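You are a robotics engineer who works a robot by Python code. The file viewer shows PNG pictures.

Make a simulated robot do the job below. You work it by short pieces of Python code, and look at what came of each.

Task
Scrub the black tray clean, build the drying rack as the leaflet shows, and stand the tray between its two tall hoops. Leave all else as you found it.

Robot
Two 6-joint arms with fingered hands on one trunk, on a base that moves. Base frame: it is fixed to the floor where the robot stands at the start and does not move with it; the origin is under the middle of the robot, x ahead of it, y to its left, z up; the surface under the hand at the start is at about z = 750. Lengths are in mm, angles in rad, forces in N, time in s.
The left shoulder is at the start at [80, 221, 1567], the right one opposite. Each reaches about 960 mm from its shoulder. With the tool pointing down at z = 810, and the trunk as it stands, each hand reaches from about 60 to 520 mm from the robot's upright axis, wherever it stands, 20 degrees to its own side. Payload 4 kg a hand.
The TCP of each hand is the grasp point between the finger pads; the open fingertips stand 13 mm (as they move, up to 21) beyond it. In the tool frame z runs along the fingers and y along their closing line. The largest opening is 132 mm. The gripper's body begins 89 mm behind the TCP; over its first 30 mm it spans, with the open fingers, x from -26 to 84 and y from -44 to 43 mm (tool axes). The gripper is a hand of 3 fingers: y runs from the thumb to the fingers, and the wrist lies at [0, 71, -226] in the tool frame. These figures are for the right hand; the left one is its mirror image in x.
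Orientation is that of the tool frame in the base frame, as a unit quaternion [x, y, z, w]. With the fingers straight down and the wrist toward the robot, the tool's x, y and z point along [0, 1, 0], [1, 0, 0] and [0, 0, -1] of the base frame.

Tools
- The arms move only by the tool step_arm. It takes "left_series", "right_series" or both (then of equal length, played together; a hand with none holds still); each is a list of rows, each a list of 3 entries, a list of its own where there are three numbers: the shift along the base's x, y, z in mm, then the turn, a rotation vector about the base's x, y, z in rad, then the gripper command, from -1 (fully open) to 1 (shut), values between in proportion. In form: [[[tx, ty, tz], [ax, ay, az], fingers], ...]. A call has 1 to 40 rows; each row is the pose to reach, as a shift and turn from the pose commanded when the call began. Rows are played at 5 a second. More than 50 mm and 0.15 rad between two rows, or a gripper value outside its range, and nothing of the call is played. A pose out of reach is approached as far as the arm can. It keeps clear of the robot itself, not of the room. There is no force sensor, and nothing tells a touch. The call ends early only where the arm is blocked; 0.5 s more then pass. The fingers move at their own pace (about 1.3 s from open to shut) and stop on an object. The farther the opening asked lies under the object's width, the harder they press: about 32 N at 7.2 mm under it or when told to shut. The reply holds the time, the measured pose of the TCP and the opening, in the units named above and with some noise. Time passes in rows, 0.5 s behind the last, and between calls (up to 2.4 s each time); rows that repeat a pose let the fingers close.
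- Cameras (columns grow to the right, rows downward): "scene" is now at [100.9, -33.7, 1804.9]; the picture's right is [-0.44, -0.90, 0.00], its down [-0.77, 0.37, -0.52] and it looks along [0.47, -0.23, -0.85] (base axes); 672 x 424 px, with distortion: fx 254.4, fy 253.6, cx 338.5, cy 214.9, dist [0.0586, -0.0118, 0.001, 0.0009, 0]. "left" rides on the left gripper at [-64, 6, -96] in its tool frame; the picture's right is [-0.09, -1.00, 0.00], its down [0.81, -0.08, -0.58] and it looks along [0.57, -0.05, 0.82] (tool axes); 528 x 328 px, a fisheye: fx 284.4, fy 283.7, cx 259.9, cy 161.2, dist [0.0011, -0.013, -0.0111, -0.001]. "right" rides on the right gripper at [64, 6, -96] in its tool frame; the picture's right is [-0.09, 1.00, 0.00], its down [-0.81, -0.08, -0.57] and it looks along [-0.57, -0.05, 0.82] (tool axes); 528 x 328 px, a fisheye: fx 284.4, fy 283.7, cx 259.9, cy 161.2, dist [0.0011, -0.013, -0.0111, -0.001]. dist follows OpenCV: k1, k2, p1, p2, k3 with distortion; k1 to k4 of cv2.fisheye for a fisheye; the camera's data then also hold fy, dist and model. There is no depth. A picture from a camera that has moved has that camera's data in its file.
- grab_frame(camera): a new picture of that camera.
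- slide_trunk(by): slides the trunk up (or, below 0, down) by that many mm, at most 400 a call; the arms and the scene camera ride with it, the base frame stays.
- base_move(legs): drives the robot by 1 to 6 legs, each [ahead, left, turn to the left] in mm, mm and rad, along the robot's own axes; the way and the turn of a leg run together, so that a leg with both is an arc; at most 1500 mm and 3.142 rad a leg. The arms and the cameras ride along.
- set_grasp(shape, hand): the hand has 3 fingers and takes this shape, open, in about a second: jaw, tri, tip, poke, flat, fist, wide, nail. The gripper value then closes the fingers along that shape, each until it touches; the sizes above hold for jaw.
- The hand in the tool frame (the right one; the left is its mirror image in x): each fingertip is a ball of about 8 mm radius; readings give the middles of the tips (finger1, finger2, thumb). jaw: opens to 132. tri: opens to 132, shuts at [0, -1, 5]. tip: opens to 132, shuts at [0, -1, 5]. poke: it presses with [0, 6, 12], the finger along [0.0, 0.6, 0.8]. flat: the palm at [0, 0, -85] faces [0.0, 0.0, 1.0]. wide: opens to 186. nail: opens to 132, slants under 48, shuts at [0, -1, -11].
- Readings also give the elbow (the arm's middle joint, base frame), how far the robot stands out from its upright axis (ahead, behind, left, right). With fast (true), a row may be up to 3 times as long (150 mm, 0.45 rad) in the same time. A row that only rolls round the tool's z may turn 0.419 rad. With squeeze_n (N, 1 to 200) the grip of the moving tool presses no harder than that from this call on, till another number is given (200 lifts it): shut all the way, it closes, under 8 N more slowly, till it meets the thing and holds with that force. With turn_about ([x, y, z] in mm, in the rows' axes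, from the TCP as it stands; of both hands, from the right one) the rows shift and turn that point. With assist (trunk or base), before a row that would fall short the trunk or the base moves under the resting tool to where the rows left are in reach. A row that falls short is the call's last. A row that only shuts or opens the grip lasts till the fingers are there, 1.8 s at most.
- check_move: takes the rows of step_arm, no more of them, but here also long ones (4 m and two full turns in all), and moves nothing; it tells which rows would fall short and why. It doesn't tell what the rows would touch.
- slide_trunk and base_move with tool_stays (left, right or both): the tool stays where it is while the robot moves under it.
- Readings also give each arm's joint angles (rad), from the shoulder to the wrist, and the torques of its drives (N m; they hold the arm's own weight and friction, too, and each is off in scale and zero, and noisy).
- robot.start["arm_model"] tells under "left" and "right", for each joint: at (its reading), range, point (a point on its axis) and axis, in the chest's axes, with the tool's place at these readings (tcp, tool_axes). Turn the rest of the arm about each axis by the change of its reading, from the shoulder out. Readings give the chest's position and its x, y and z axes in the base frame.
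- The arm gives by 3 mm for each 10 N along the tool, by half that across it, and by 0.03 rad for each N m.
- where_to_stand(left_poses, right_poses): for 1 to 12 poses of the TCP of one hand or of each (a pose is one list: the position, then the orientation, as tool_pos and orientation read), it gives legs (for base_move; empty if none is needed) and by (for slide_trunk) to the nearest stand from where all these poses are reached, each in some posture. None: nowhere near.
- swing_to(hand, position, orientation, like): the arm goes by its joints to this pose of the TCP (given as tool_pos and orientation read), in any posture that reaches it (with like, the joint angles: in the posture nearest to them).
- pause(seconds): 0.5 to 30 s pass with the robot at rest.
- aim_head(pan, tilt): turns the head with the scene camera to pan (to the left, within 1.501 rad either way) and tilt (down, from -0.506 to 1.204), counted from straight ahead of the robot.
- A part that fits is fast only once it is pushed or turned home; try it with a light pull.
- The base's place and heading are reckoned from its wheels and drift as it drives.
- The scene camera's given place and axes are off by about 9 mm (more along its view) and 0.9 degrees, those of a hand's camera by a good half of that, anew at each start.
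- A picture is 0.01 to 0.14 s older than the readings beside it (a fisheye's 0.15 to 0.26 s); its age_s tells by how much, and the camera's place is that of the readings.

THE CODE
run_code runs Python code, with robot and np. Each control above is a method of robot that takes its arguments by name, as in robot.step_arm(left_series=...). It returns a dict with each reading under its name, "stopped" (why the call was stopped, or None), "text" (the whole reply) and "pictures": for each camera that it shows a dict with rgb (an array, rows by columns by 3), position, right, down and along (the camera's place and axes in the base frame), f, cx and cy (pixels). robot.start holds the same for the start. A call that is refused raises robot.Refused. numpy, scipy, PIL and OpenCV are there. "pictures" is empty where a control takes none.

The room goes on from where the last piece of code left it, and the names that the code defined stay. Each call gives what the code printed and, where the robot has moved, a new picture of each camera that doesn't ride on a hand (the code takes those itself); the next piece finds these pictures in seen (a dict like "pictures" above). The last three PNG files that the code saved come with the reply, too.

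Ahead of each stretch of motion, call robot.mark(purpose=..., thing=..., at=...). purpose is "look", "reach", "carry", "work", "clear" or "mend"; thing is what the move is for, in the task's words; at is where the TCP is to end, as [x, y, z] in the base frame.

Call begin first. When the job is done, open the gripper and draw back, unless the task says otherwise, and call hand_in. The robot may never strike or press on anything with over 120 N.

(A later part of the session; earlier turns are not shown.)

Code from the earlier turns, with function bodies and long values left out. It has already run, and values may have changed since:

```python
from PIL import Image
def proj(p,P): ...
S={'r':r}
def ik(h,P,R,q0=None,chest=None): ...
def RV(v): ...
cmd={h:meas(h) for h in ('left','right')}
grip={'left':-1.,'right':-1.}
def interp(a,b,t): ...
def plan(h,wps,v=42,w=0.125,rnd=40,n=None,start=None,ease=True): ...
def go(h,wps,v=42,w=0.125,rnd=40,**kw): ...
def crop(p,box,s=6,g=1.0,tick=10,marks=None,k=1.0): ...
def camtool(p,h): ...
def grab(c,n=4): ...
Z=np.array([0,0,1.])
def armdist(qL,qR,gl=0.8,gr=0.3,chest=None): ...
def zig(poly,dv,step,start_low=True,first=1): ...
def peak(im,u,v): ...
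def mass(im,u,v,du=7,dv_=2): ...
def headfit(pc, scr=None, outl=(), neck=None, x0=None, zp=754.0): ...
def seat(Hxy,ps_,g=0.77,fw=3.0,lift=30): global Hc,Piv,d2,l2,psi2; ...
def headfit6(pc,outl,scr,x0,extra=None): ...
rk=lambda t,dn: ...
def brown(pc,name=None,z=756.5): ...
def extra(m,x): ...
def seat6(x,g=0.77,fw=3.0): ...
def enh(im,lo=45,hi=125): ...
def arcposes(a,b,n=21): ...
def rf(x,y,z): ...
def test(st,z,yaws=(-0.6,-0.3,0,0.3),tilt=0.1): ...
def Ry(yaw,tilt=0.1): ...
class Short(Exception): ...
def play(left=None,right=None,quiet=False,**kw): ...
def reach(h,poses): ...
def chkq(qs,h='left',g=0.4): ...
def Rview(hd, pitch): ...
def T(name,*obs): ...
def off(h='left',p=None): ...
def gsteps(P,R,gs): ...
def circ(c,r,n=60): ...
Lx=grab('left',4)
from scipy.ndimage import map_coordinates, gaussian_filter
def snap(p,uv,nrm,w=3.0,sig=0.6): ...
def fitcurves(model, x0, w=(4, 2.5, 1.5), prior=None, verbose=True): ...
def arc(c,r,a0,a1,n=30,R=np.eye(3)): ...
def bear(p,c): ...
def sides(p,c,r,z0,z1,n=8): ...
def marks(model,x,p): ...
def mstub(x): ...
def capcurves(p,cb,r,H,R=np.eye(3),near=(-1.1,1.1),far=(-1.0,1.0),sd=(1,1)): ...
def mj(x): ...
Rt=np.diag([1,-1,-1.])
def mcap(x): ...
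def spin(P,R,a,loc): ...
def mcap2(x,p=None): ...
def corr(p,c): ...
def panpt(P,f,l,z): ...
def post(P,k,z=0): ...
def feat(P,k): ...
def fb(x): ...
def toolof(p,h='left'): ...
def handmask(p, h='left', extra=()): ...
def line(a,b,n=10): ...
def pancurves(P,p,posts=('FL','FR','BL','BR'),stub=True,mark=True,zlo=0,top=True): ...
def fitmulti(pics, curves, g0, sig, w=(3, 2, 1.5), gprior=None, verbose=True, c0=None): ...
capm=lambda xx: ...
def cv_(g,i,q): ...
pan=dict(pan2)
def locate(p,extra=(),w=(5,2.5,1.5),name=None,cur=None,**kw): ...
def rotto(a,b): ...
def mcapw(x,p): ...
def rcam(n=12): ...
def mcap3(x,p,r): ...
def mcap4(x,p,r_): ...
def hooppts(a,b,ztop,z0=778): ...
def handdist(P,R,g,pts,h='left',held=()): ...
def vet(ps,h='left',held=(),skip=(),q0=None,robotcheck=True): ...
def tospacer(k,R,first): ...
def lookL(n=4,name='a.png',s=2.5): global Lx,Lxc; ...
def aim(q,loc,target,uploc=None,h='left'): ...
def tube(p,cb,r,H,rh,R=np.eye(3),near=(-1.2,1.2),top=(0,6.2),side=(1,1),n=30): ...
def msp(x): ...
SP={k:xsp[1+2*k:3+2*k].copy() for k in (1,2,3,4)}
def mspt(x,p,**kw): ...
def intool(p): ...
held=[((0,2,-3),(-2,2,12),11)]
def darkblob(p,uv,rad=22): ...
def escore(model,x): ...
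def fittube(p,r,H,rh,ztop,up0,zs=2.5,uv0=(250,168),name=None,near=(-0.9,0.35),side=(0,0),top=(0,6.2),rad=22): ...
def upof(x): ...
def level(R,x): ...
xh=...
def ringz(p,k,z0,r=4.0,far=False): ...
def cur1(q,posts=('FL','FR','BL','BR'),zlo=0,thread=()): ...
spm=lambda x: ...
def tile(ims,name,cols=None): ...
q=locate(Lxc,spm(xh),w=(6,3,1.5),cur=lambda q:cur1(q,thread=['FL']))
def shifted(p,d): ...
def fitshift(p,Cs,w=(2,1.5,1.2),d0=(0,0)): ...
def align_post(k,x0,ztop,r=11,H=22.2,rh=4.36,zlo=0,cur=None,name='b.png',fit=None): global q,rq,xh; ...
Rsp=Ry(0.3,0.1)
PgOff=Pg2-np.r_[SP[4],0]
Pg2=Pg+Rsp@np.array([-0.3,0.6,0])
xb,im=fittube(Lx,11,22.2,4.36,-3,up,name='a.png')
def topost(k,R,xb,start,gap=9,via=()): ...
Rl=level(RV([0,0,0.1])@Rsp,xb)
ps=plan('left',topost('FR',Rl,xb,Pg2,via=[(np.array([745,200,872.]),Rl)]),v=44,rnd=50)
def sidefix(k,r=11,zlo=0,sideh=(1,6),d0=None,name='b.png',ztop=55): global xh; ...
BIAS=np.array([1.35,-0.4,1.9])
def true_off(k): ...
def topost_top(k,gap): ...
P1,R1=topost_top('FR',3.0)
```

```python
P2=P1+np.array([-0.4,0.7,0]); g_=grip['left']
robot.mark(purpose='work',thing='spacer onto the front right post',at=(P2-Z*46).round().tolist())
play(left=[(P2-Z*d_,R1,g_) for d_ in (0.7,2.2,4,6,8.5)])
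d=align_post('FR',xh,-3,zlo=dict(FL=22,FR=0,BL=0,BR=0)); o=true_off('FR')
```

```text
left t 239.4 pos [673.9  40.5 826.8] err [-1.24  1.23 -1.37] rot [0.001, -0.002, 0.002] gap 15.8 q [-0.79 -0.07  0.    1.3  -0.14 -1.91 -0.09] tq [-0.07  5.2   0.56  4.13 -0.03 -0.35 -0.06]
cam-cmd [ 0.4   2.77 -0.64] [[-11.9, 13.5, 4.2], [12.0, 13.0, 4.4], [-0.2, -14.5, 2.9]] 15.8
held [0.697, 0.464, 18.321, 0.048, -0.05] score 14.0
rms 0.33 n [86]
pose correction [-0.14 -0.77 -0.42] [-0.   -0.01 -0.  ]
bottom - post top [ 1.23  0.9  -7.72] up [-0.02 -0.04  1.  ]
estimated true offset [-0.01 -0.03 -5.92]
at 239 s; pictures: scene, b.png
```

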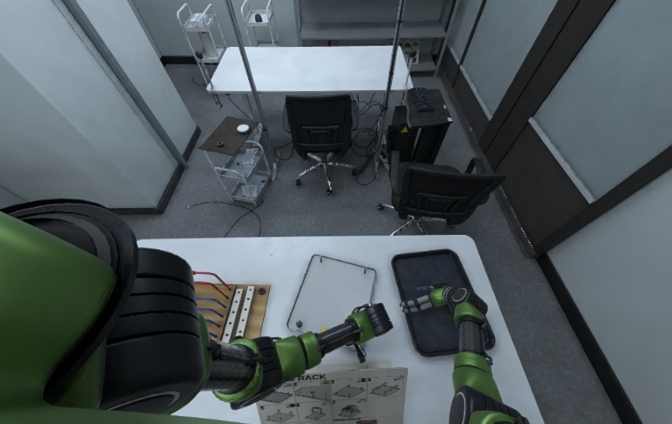

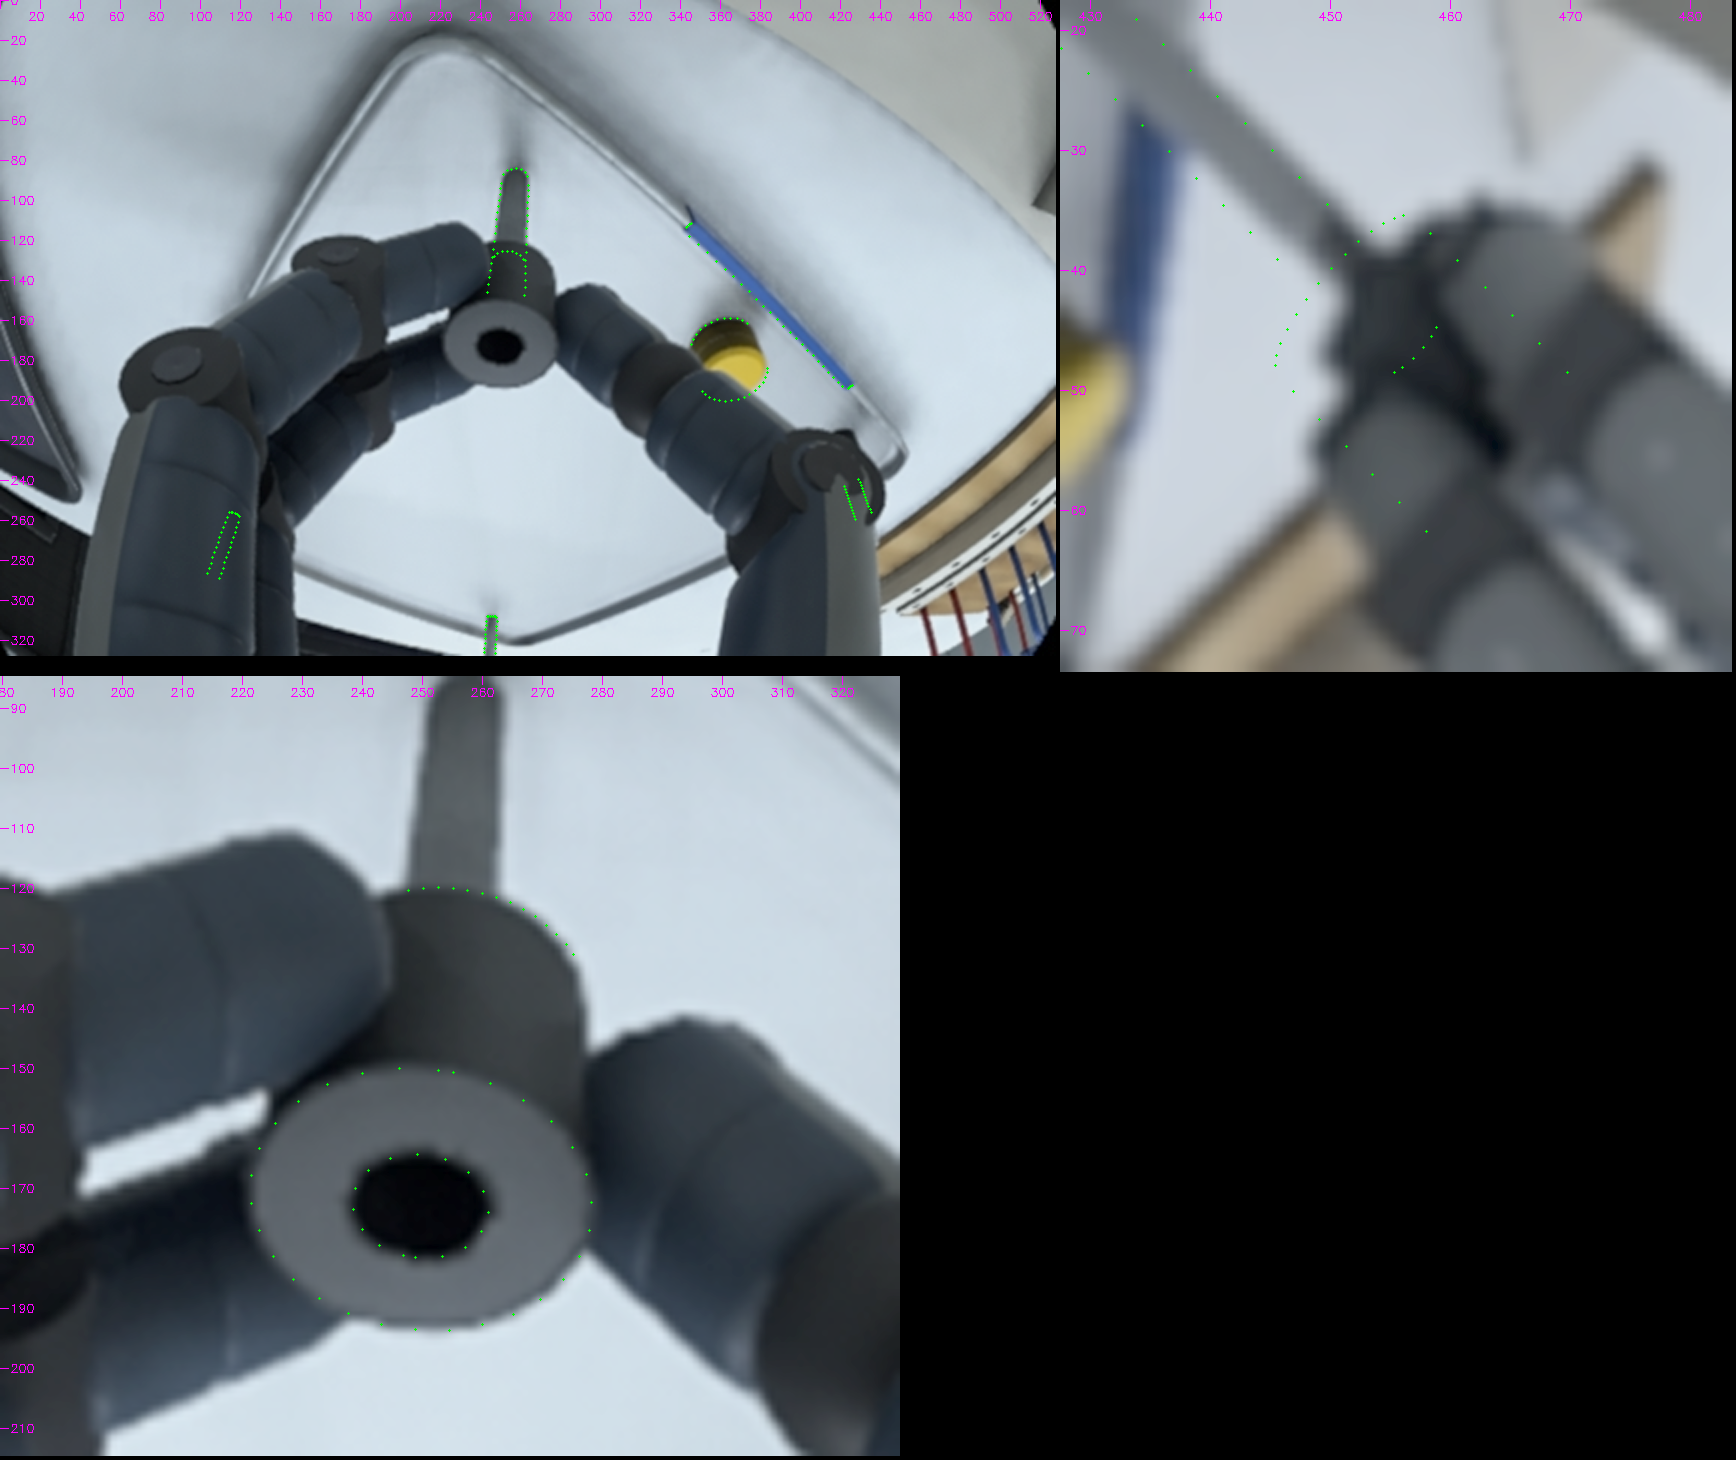

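```python
def slide_release(k,above=12):
    o=true_off(k); dz=o[2]+pan['h']-above; P,R=cmd['left']; P5=P-Z*dz
    ps=plan('left',[(P5,R)],v=12); ps+=[(P5,R,0.6),(P5+Z*1,R,0.45),(P5+Z*7,R,0.45)]
    return ps
for k in ('BL','BR'):
    for yaw,tl in ((-0.3,0.2),(-0.6,0.2),(-0.6,0.28),(-0.9,0.24)):
        P=post(pan,k,12+17); q_,e=ik('left',P,Ry(yaw,tl),[0,0.3,0,1.0,-0.6,-1.1,-1.0]); print(k,yaw,tl,q_,round(e,1),int(armdist(q_,S['r']['right_joint angles'],0.6,-0.8)))
ps=slide_release('FR',14)
Rsp2=Ry(0.3,0.2); Pg=PgOff+np.r_[SP[2],0]+Rsp@np.array([-0.3,0.6,0])+(Rsp-Rsp2)@np.array([0,0,4.5])
wp=tospacer(2,Rsp2,[(ps[-1][0]+Z*52,None,0.45),(np.array([740,200,872.]),Ry(0.4,0.1))]); wp[-1]=(Pg+Z*26,Rsp2,0.53)
ps2=plan('left',wp,v=45,rnd=50,start=ps[-1])+[(Pg+Z*d_,Rsp2,0.53) for d_ in (13,4,0)]
ok=vet(ps+ps2,skip=['postFR'])
```

```text
BL -0.3 0.2 [-0.03  0.34  0.    0.61 -0.89 -0.97 -0.97] 0.0 261
BL -0.6 0.2 [ 0.01  0.26  0.    0.74 -0.91 -0.78 -1.24] 0.0 274
BL -0.6 0.28 [ 0.02  0.2   0.    0.8  -0.93 -0.72 -1.19] 0.0 276
BL -0.9 0.24 [ 0.08  0.19  0.    0.83 -0.82 -0.52 -1.57] 0.0 296
BR -0.3 0.2 [-0.45  0.59  0.    0.21 -0.81 -1.06 -0.58] 20.1 112
BR -0.6 0.2 [-0.44  0.57  0.    0.21 -0.96 -0.91 -0.73] 8.4 112
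BR -0.6 0.28 [-0.45  0.55  0.    0.21 -1.02 -0.89 -0.63] 2.3 107
BR -0.9 0.24 [-0.41  0.42  0.    0.47 -1.   -0.77 -1.  ] 0.0 123
estimated true offset [-0.01 -0.03 -5.92]
left rows 30 worst err 0.0 max jump 0.26 end [ 1.68 -0.05  0.    1.1  -0.42 -0.37 -2.27] min [-0.78 -0.36  0.    1.1  -0.71 -1.97 -2.46] max [ 1.68 -0.    0.    1.82 -0.14 -0.37 -0.08]
  leaf 37 arms 120 {'hoop0': (17, 24), 'hoop1': (28, 20)} every row is in reach
at 239 s; pictures: scene
```

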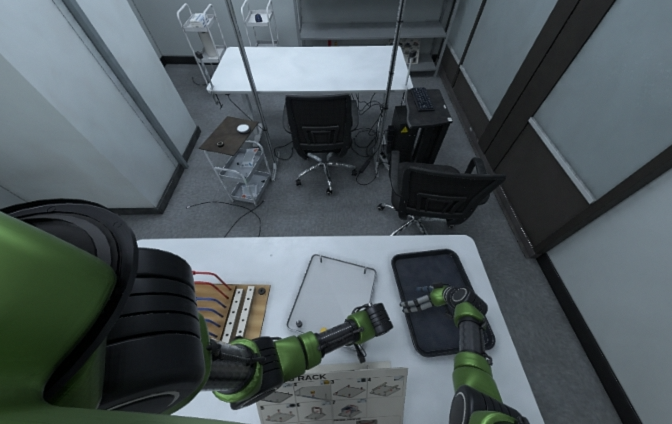

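```python
Rsp2=Ry(0.3,0.14); Pg=PgOff+np.r_[SP[2],0]+Rsp@np.array([-0.3,0.6,0])+(Rsp-Rsp2)@np.array([0,0,4.5])
wp=tospacer(2,Rsp2,[(ps[-1][0]+Z*52,None,0.45),(np.array([740,200,872.]),Ry(0.4,0.1))]); wp[-1]=(Pg+Z*26,Rsp2,0.53)
ps2=plan('left',wp,v=45,rnd=50,start=ps[-1])+[(Pg+Z*d_,Rsp2,0.53) for d_ in (13,4,0)]
if vet(ps+ps2,skip=['postFR']):
    robot.mark(purpose='work',thing='spacer onto the front right post',at=ps[-3][0].round().tolist())
    play(left=ps,quiet=True); seatFR=grab('left',4)
    robot.mark(purpose='reach',thing='spacer 3 of 4',at=Pg.round().tolist())
    play(left=ps2); lookL(name=None); Pc,Tc=camtool(Lx,'left'); up=Tc.T@Z
    xa,im=fittube(Lx,11,22.2,4.36,-2.5,up,near=(-1.2,1.2),side=(1,1)); print('axis at ball level',xa[:3]+upof(xa)*(xa[2]-4.5))
    tile([im,crop(rcam(),(395,0,475,110),7,.7,10)],'a.png')
```

```text
left rows 30 worst err 0.0 max jump 0.24 end [ 1.64 -0.04  0.    1.1  -0.54 -0.43 -2.17] min [-0.78 -0.36  0.    1.1  -0.71 -1.97 -2.41] max [ 1.64 -0.    0.    1.82 -0.14 -0.43 -0.08]
  leaf 37 arms 120 {'hoop0': (16, 24), 'hoop1': (28, 20)} every row is in reach
left t 247.6 pos [592.  627.1 779.4] err [0.19 3.77 1.39] rot [-0.005, -0.002, 0.002] gap 31.4 q [ 1.65 -0.03  0.    1.09 -0.51 -0.43 -2.2 ] tq [-1.12  3.64  0.63  2.89  0.07  0.19  0.05]
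cam-cmd [1.52 3.48 1.02] [[-12.1, 22.2, 4.5], [11.3, 23.4, 6.1], [0.4, -23.7, 4.2]] 31.4
held [-2.149, 1.502, 19.609, 0.027, -0.161] score 13.6
axis at ball level [0.27 1.91 4.7 ]
at 248 s; pictures: scene, a.png
```

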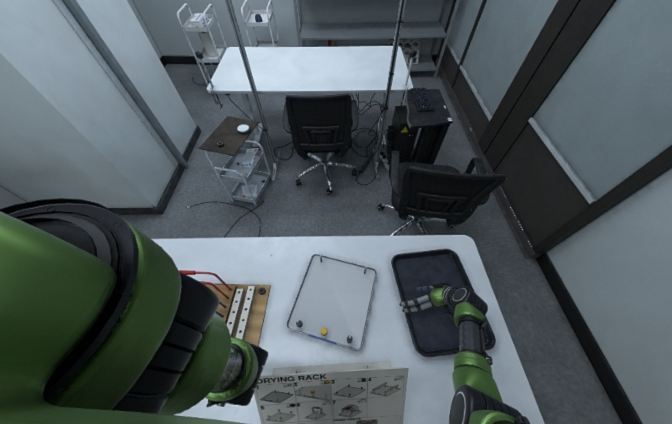

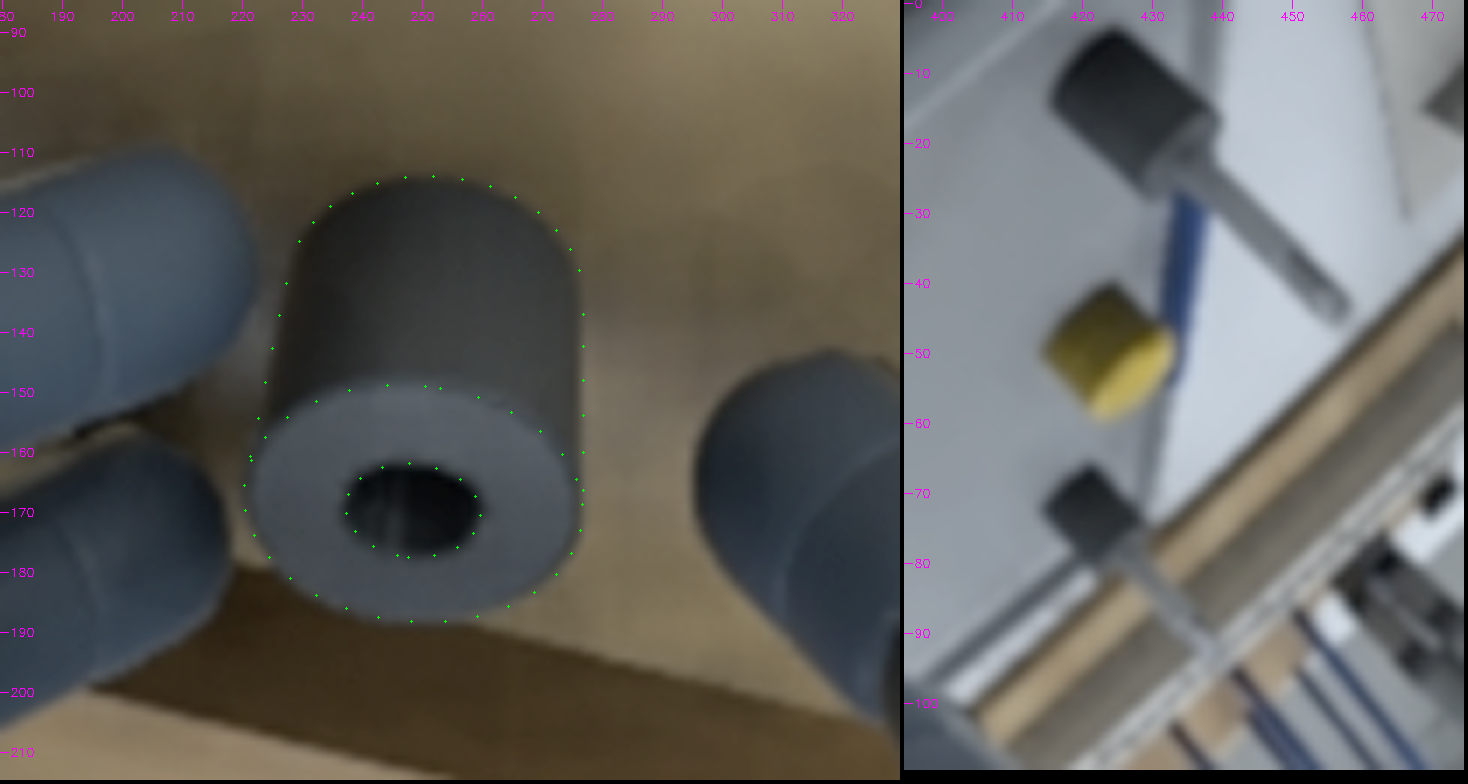

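```python
Pg2=Pg-Z*0.5
play(left=gsteps(Pg2,Rsp2,[0.62,0.85]),quiet=True); lookL(name=None)
xb,im=fittube(Lx,11,22.2,4.36,-3,up)
Rl=level(RV([0,0,-0.8])@Rsp2,xb); ps=plan('left',topost('BL',Rl,xb,Pg2),v=44,rnd=50); ps[-1:]=[interp(ps[-2],ps[-1],0.7),ps[-1]]
ZL=dict(FL=22,FR=22,BL=0,BR=0)
if vet(ps+[(ps[-1][0]-Z*55,Rl,0.5)],held=held,skip=['postBL']):
    robot.mark(purpose='carry',thing='spacer onto the far left post',at=(ps[-1][0]-Z*55).round().tolist())
    play(left=ps); d=align_post('BL',xb,-3,zlo=ZL); o=true_off('BL')
```

```text
cam-cmd [0.76 3.41 0.06] [[-11.2, 15.1, 3.9], [12.2, 13.9, 4.2], [-0.4, -15.0, 2.4]] 19.4
held [-2.053, 0.938, 17.627, 0.025, -0.164] score 13.2
left rows 21 worst err 0.0 max jump 0.38 end [-0.    0.31  0.    0.67 -0.87 -0.86 -1.2 ] min [-0.   -0.34  0.    0.67 -0.87 -1.53 -2.42] max [ 1.63  0.31  0.    1.83 -0.33 -0.5  -1.2 ]
  leaf 58 arms 252 {'hoop0': (19, 1), 'hoop1': (24, 5)} every row is in reach
left t 253.6 pos [983.3 185.1 842.2] err [-1.73  1.8  -0.74] rot [-0.002, -0.005, 0.002] gap 18.4 q [ 0.01  0.16  0.    1.08 -0.73 -1.03 -1.42] tq [-0.22  9.01  0.57  4.81 -0.62  0.16 -0.01]
cam-cmd [-0.42  1.22 -1.73] [[-11.2, 15.1, 3.9], [12.2, 13.9, 4.2], [0.2, -13.7, 1.8]] 18.4
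held [-2.507, 1.591, 19.686, 0.02, -0.393] score 9.6
rms 0.67 n [72]
pose correction [ 0.27 -0.71  2.01] [-0.01 -0.   -0.  ]
bottom - post top [-0.32 -2.4   6.86] up [ 0.2  -0.1   0.98]
estimated true offset [-1.94 -1.91  8.52]
at 254 s; pictures: scene, b.png
```

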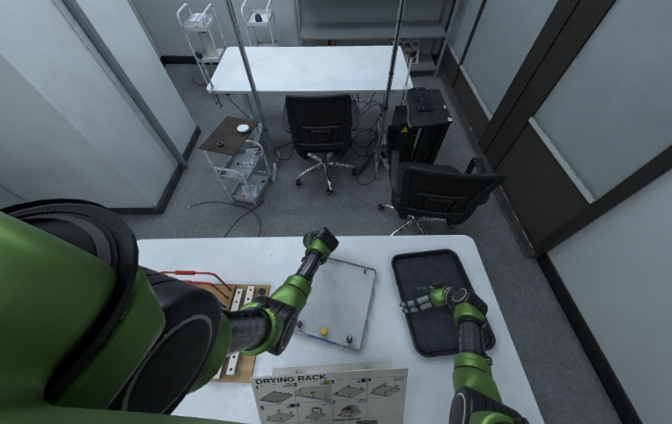

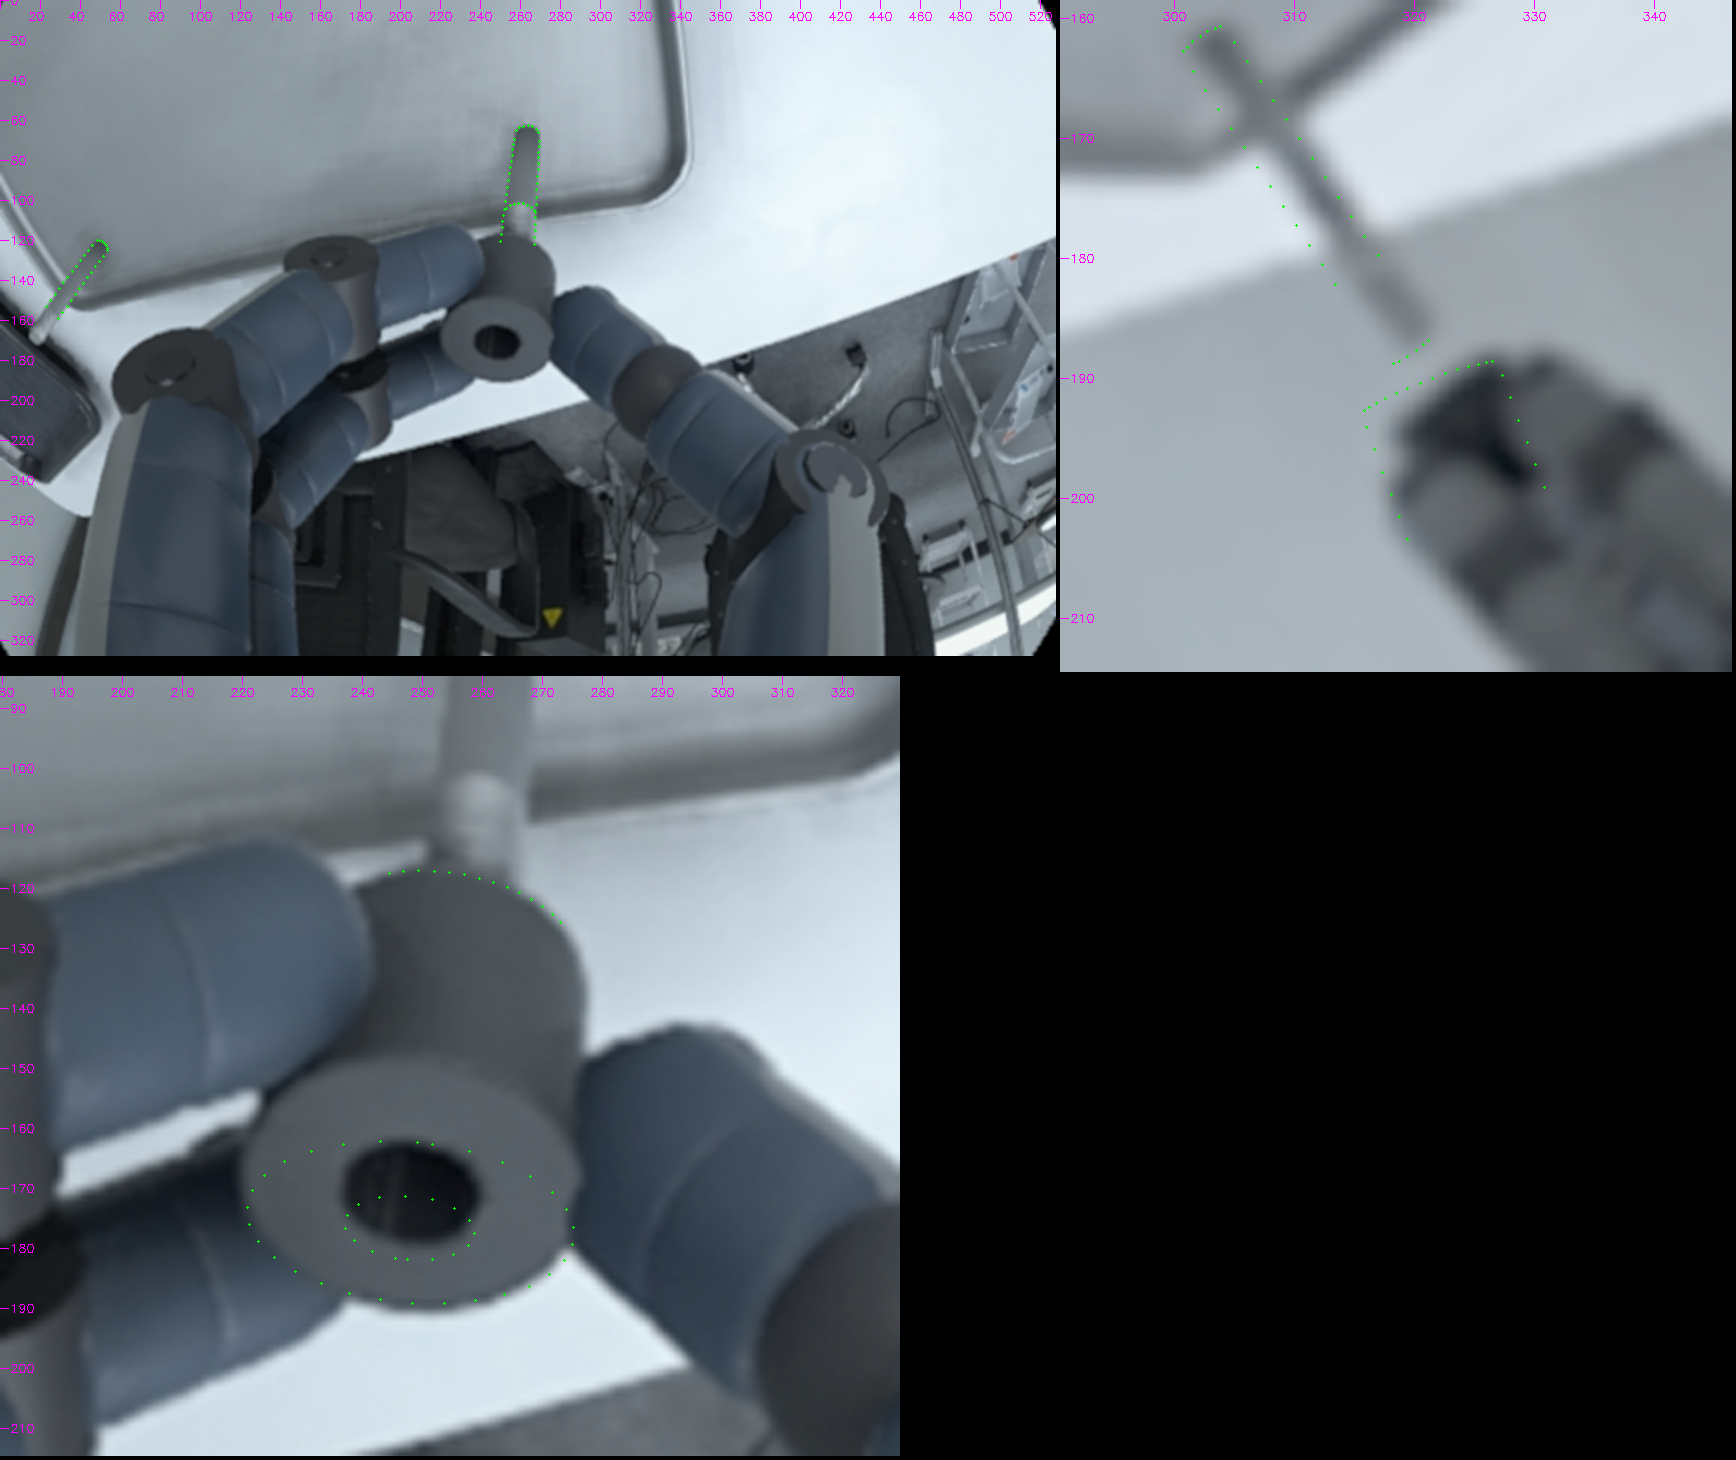

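```python
def darkblob(p,uv,rad=16):
    from scipy.ndimage import label
    im=gaussian_filter(p['rgb'].astype(float).sum(2),1.5); u,v=int(uv[0]),int(uv[1]); sub=im[v-rad:v+rad,u-rad:u+rad]
    yy,xx=np.mgrid[:2*rad,:2*rad]; inn=np.hypot(yy-rad,xx-rad)<8; i=np.unravel_index(np.where(inn,sub,1e9).argmin(),sub.shape)
    th=sub[i]+0.5*(np.percentile(sub,70)-sub[i]); lab,_=label(sub<th); w=(lab==lab[i])*1.
    return np.array([(w*xx).sum()/w.sum()+u-rad,(w*yy).sum()/w.sum()+v-rad])
d=align_post('BL',xb,-3,zlo=ZL); o=true_off('BL')
```

```text
cam-cmd [-0.42  1.22 -1.73] [[-11.2, 15.1, 3.9], [12.2, 13.9, 4.2], [0.2, -13.7, 1.8]] 18.4
held [-0.704, 0.92, 18.835, 0.061, -0.085] score 12.9
rms 0.73 n [74]
pose correction [ 0.27 -0.7   1.97] [-0.01 -0.   -0.  ]
bottom - post top [ 1.46 -2.56  7.96] up [-0.09  0.01  1.  ]
estimated true offset [-0.16 -2.08  9.61]
at 254 s; pictures: b.png
```

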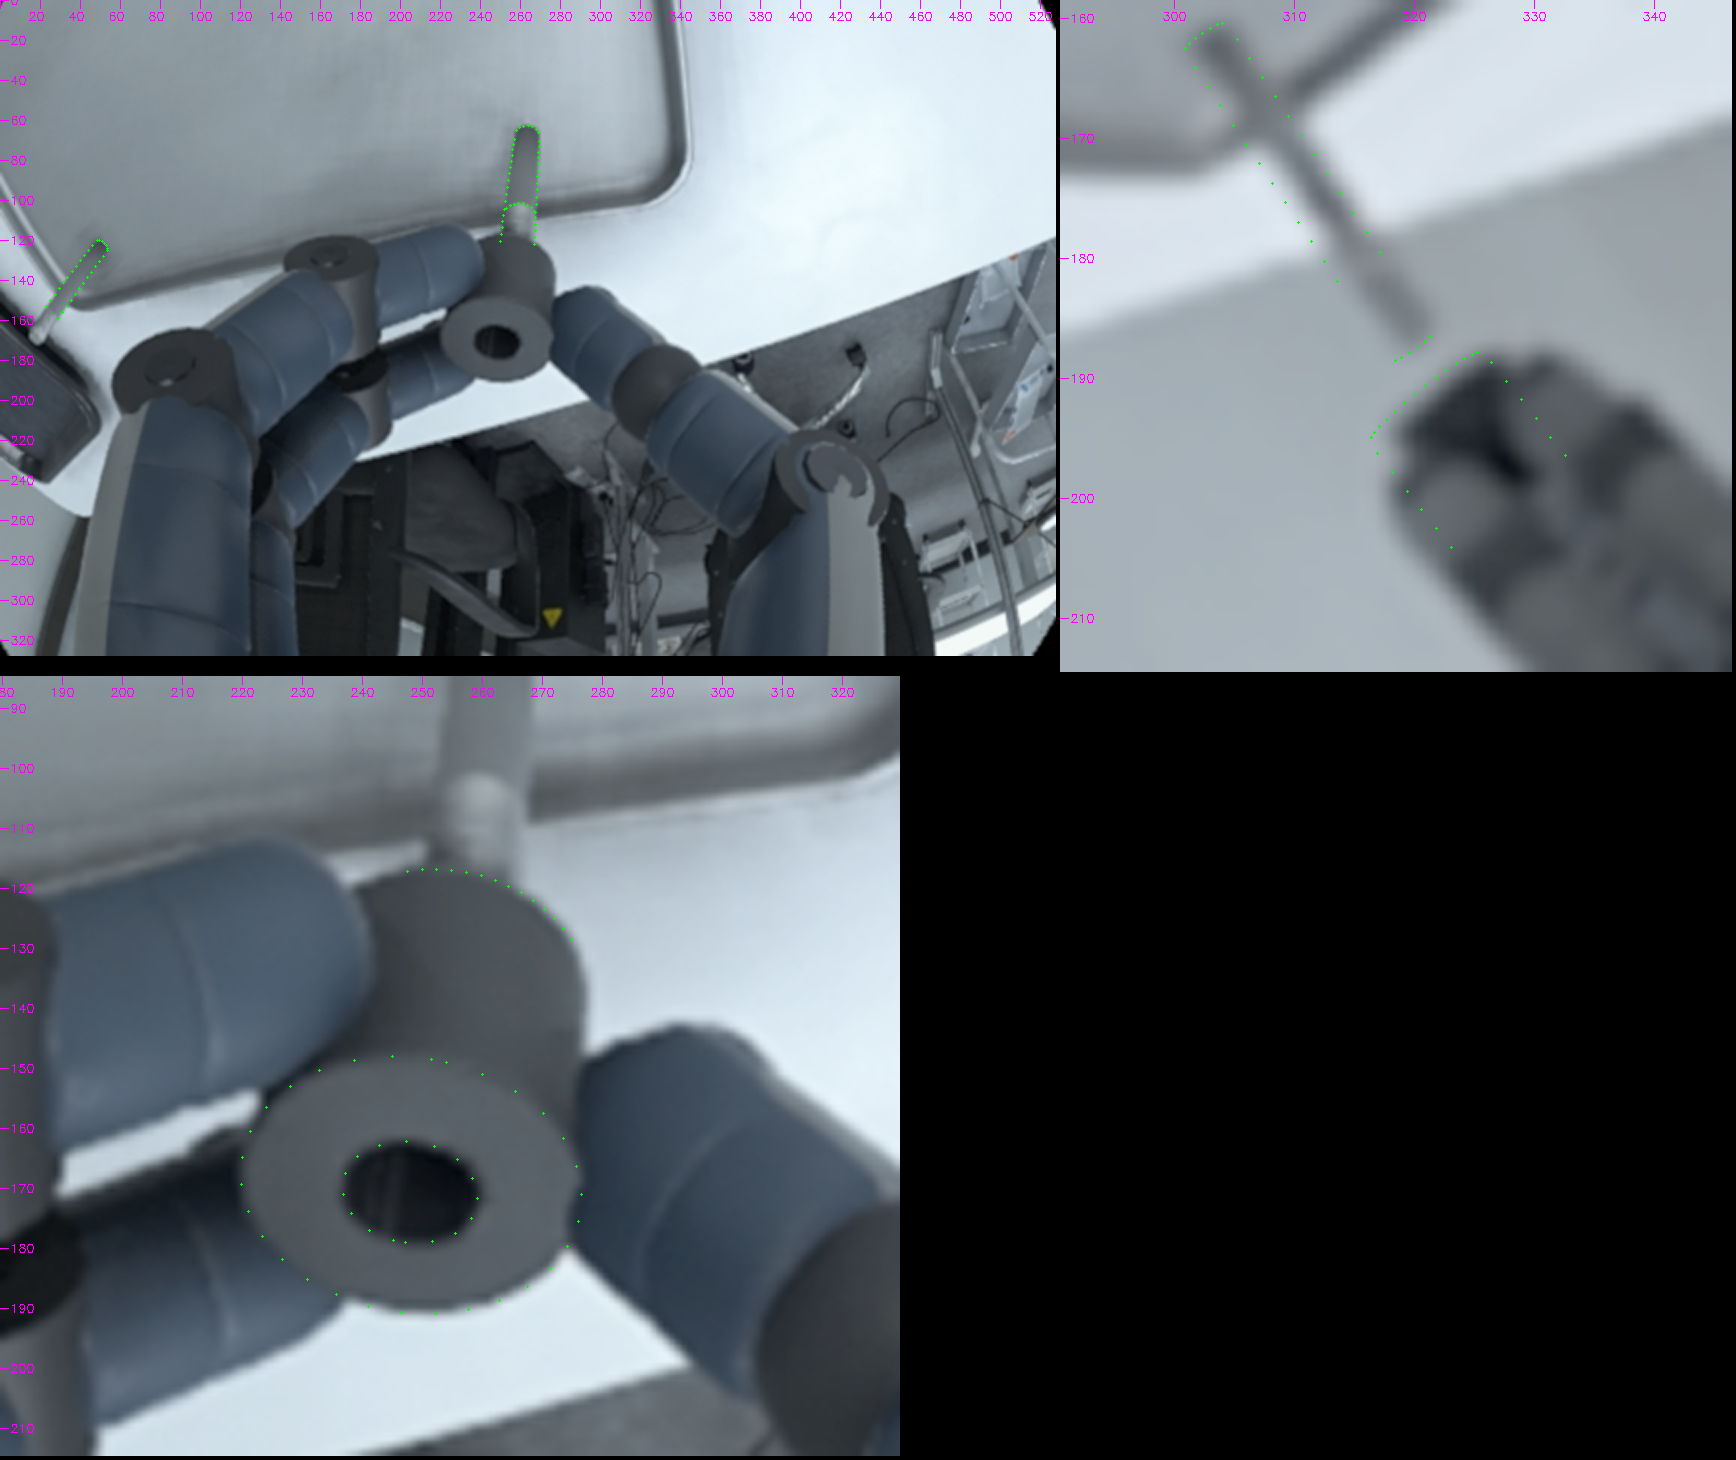

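```python
P1,R1=topost_top('BL',3.5); print(P1-cmd['left'][0],ik('left',P1-Z*48,R1))
robot.mark(purpose='carry',thing='spacer onto the far left post',at=P1.round().tolist())
go('left',[(P1+Z*2.5,R1),(P1,R1)],v=4.5,rnd=1.5,w=0.05)
d=align_post('BL',xh,-3,zlo=ZL); o=true_off('BL')
```

```text
[ 1.69  1.83 -6.17] (array([ 0.01,  0.39,  0.  ,  0.56, -0.82, -0.89, -1.27]), np.float64(2.0453712564431148e-13))
left t 254.8 pos [985.4 186.7 836.2] err [-1.32  1.56 -0.57] rot [-0.01, -0.003, 0.003] gap 18.5 q [ 0.02  0.23  0.    0.97 -0.69 -1.06 -1.48] tq [-0.53  9.93  0.55  4.69 -0.6   0.12 -0.03]
cam-cmd [ 0.23  1.86 -2.48] [[-12.7, 14.4, 4.0], [12.2, 13.9, 4.2], [0.2, -13.7, 1.8]] 18.5
held [-0.567, 1.346, 18.695, 0.029, -0.074] score 13.3
rms 0.58 n [68]
pose correction [ 0.67 -1.79  1.73] [-0.01  0.   -0.  ]
bottom - post top [ 2.22 -1.47  0.74] up [0.01 0.04 1.  ]
estimated true offset [ 0.76 -0.99  2.54]
at 255 s; pictures: scene, b.png
```

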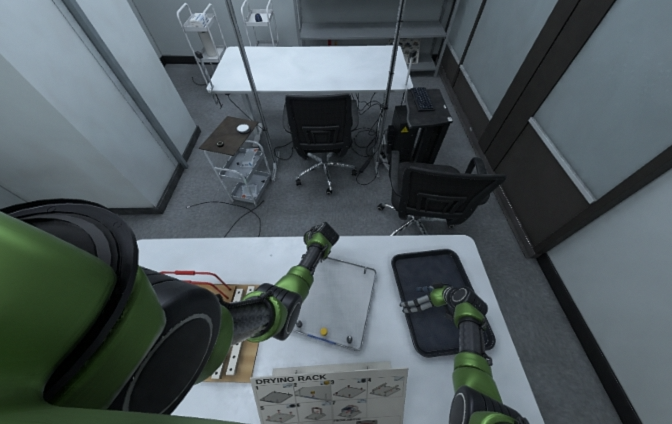

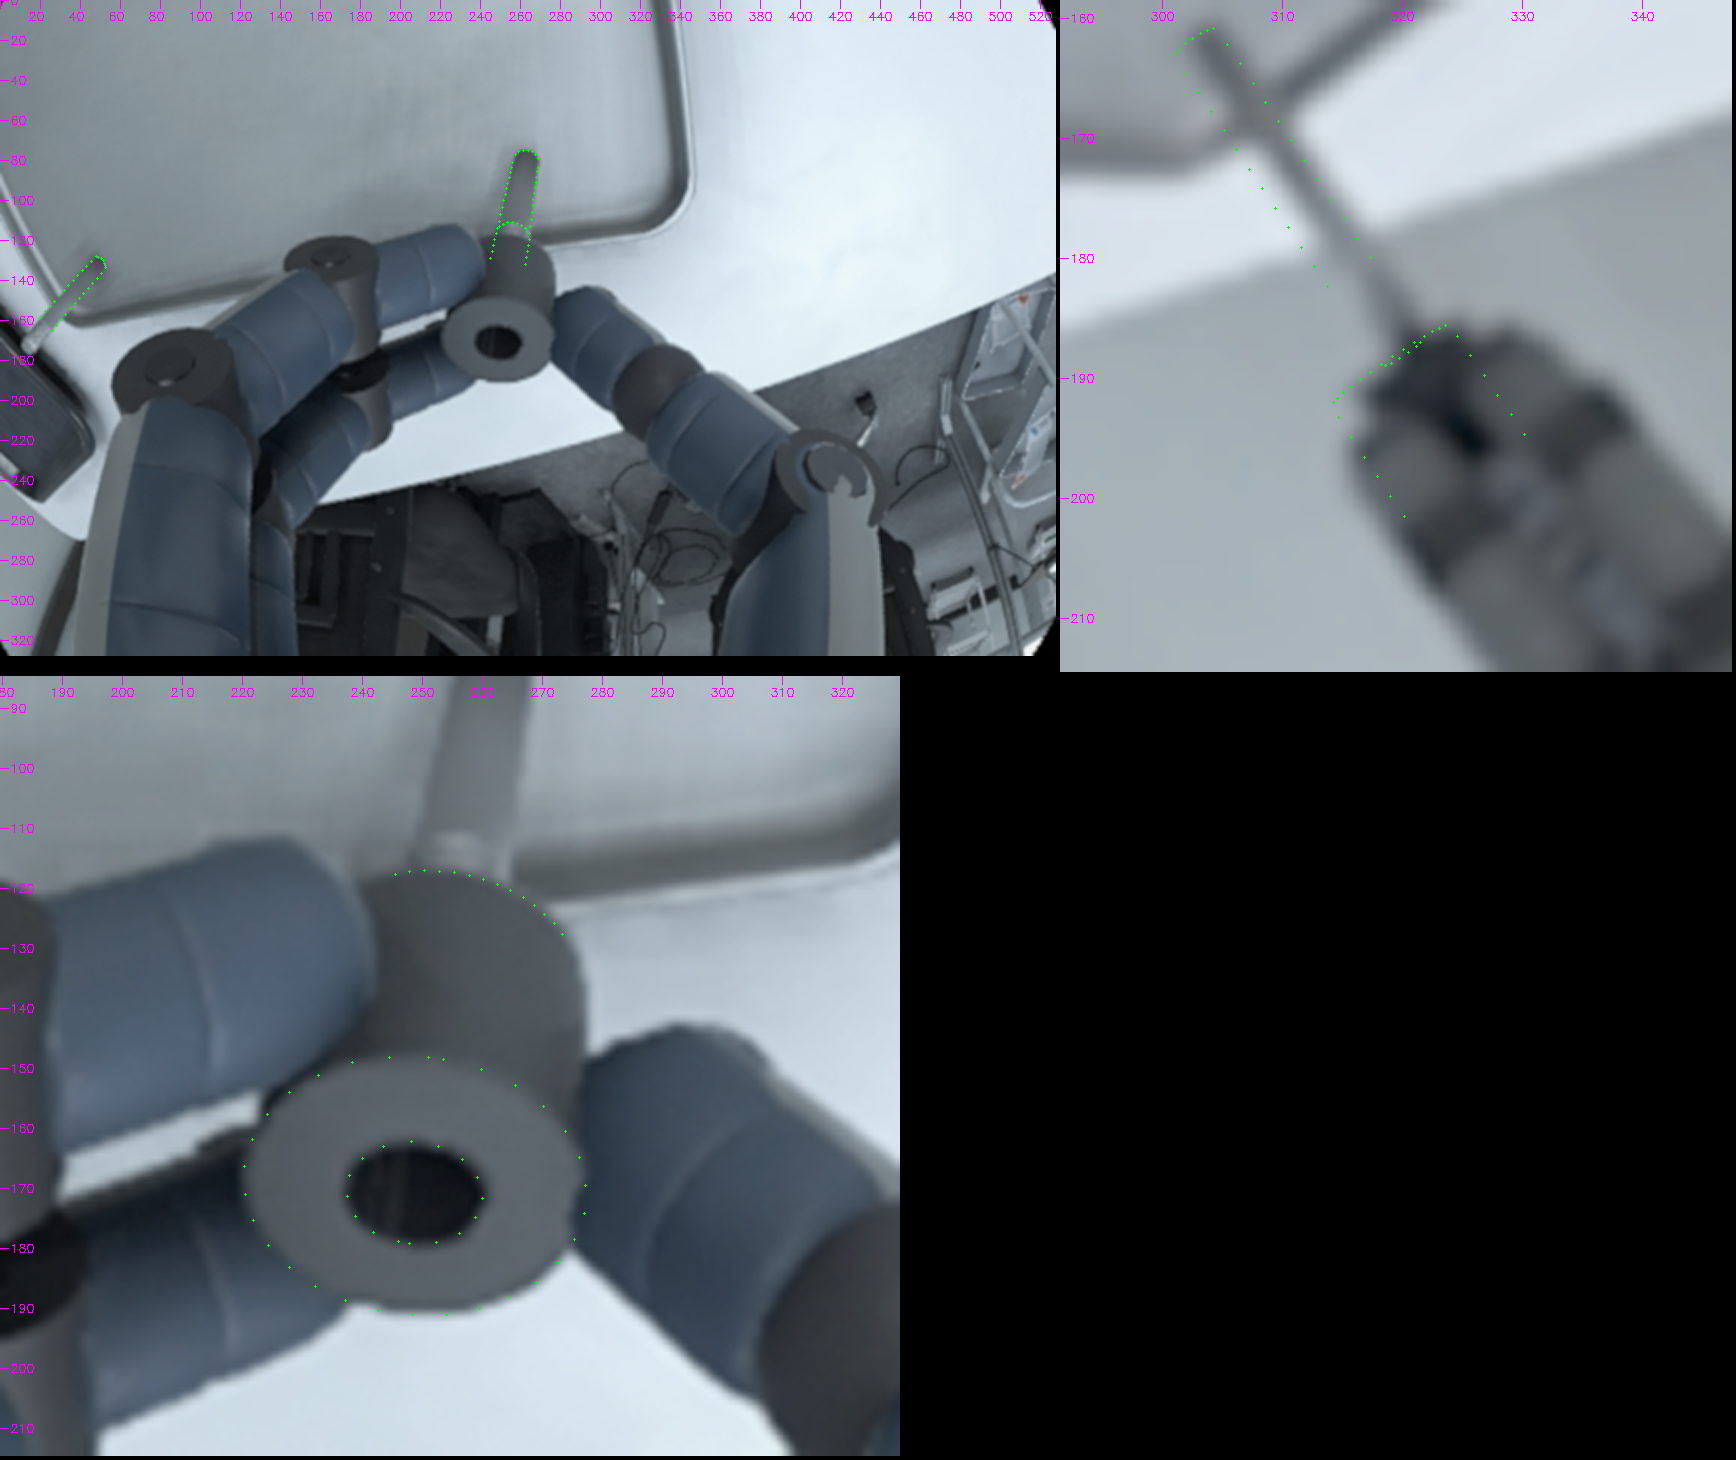

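```python
fittube.__defaults__=tuple((-1.5,0.3) if v==(-0.9,0.35) else v for v in fittube.__defaults__)
P2=P1+np.array([-1.1,0.75,0]); g_=grip['left']
robot.mark(purpose='work',thing='spacer onto the far left post',at=(P2-Z*46).round().tolist())
play(left=[(P2-Z*d_,R1,g_) for d_ in (1,2.6,4.5,6.5,9)])
d=align_post('BL',xh,-3,zlo=ZL); o=true_off('BL')
```

```text
left t 256.2 pos [982.8 187.4 825.9] err [-2.82  1.51 -1.87] rot [-0.01, -0.003, 0.003] gap 18.5 q [ 0.02  0.24  0.    0.92 -0.71 -1.04 -1.46] tq [-0.17  9.98  0.6   4.49 -0.59  0.12 -0.02]
cam-cmd [-0.43  1.57 -2.01] [[-12.7, 14.4, 4.0], [12.2, 13.9, 4.2], [0.2, -13.7, 1.8]] 18.5
held [-0.639, 1.764, 18.455, 0.01, -0.068] score 13.2
rms 0.53 n [56]
pose correction [ 0.77 -1.63  1.8 ] [-0.01 -0.   -0.  ]
bottom - post top [ 0.41 -1.31 -7.31] up [0.01 0.06 1.  ]
estimated true offset [-1.05 -0.83 -5.51]
at 256 s; pictures: scene, b.png
```

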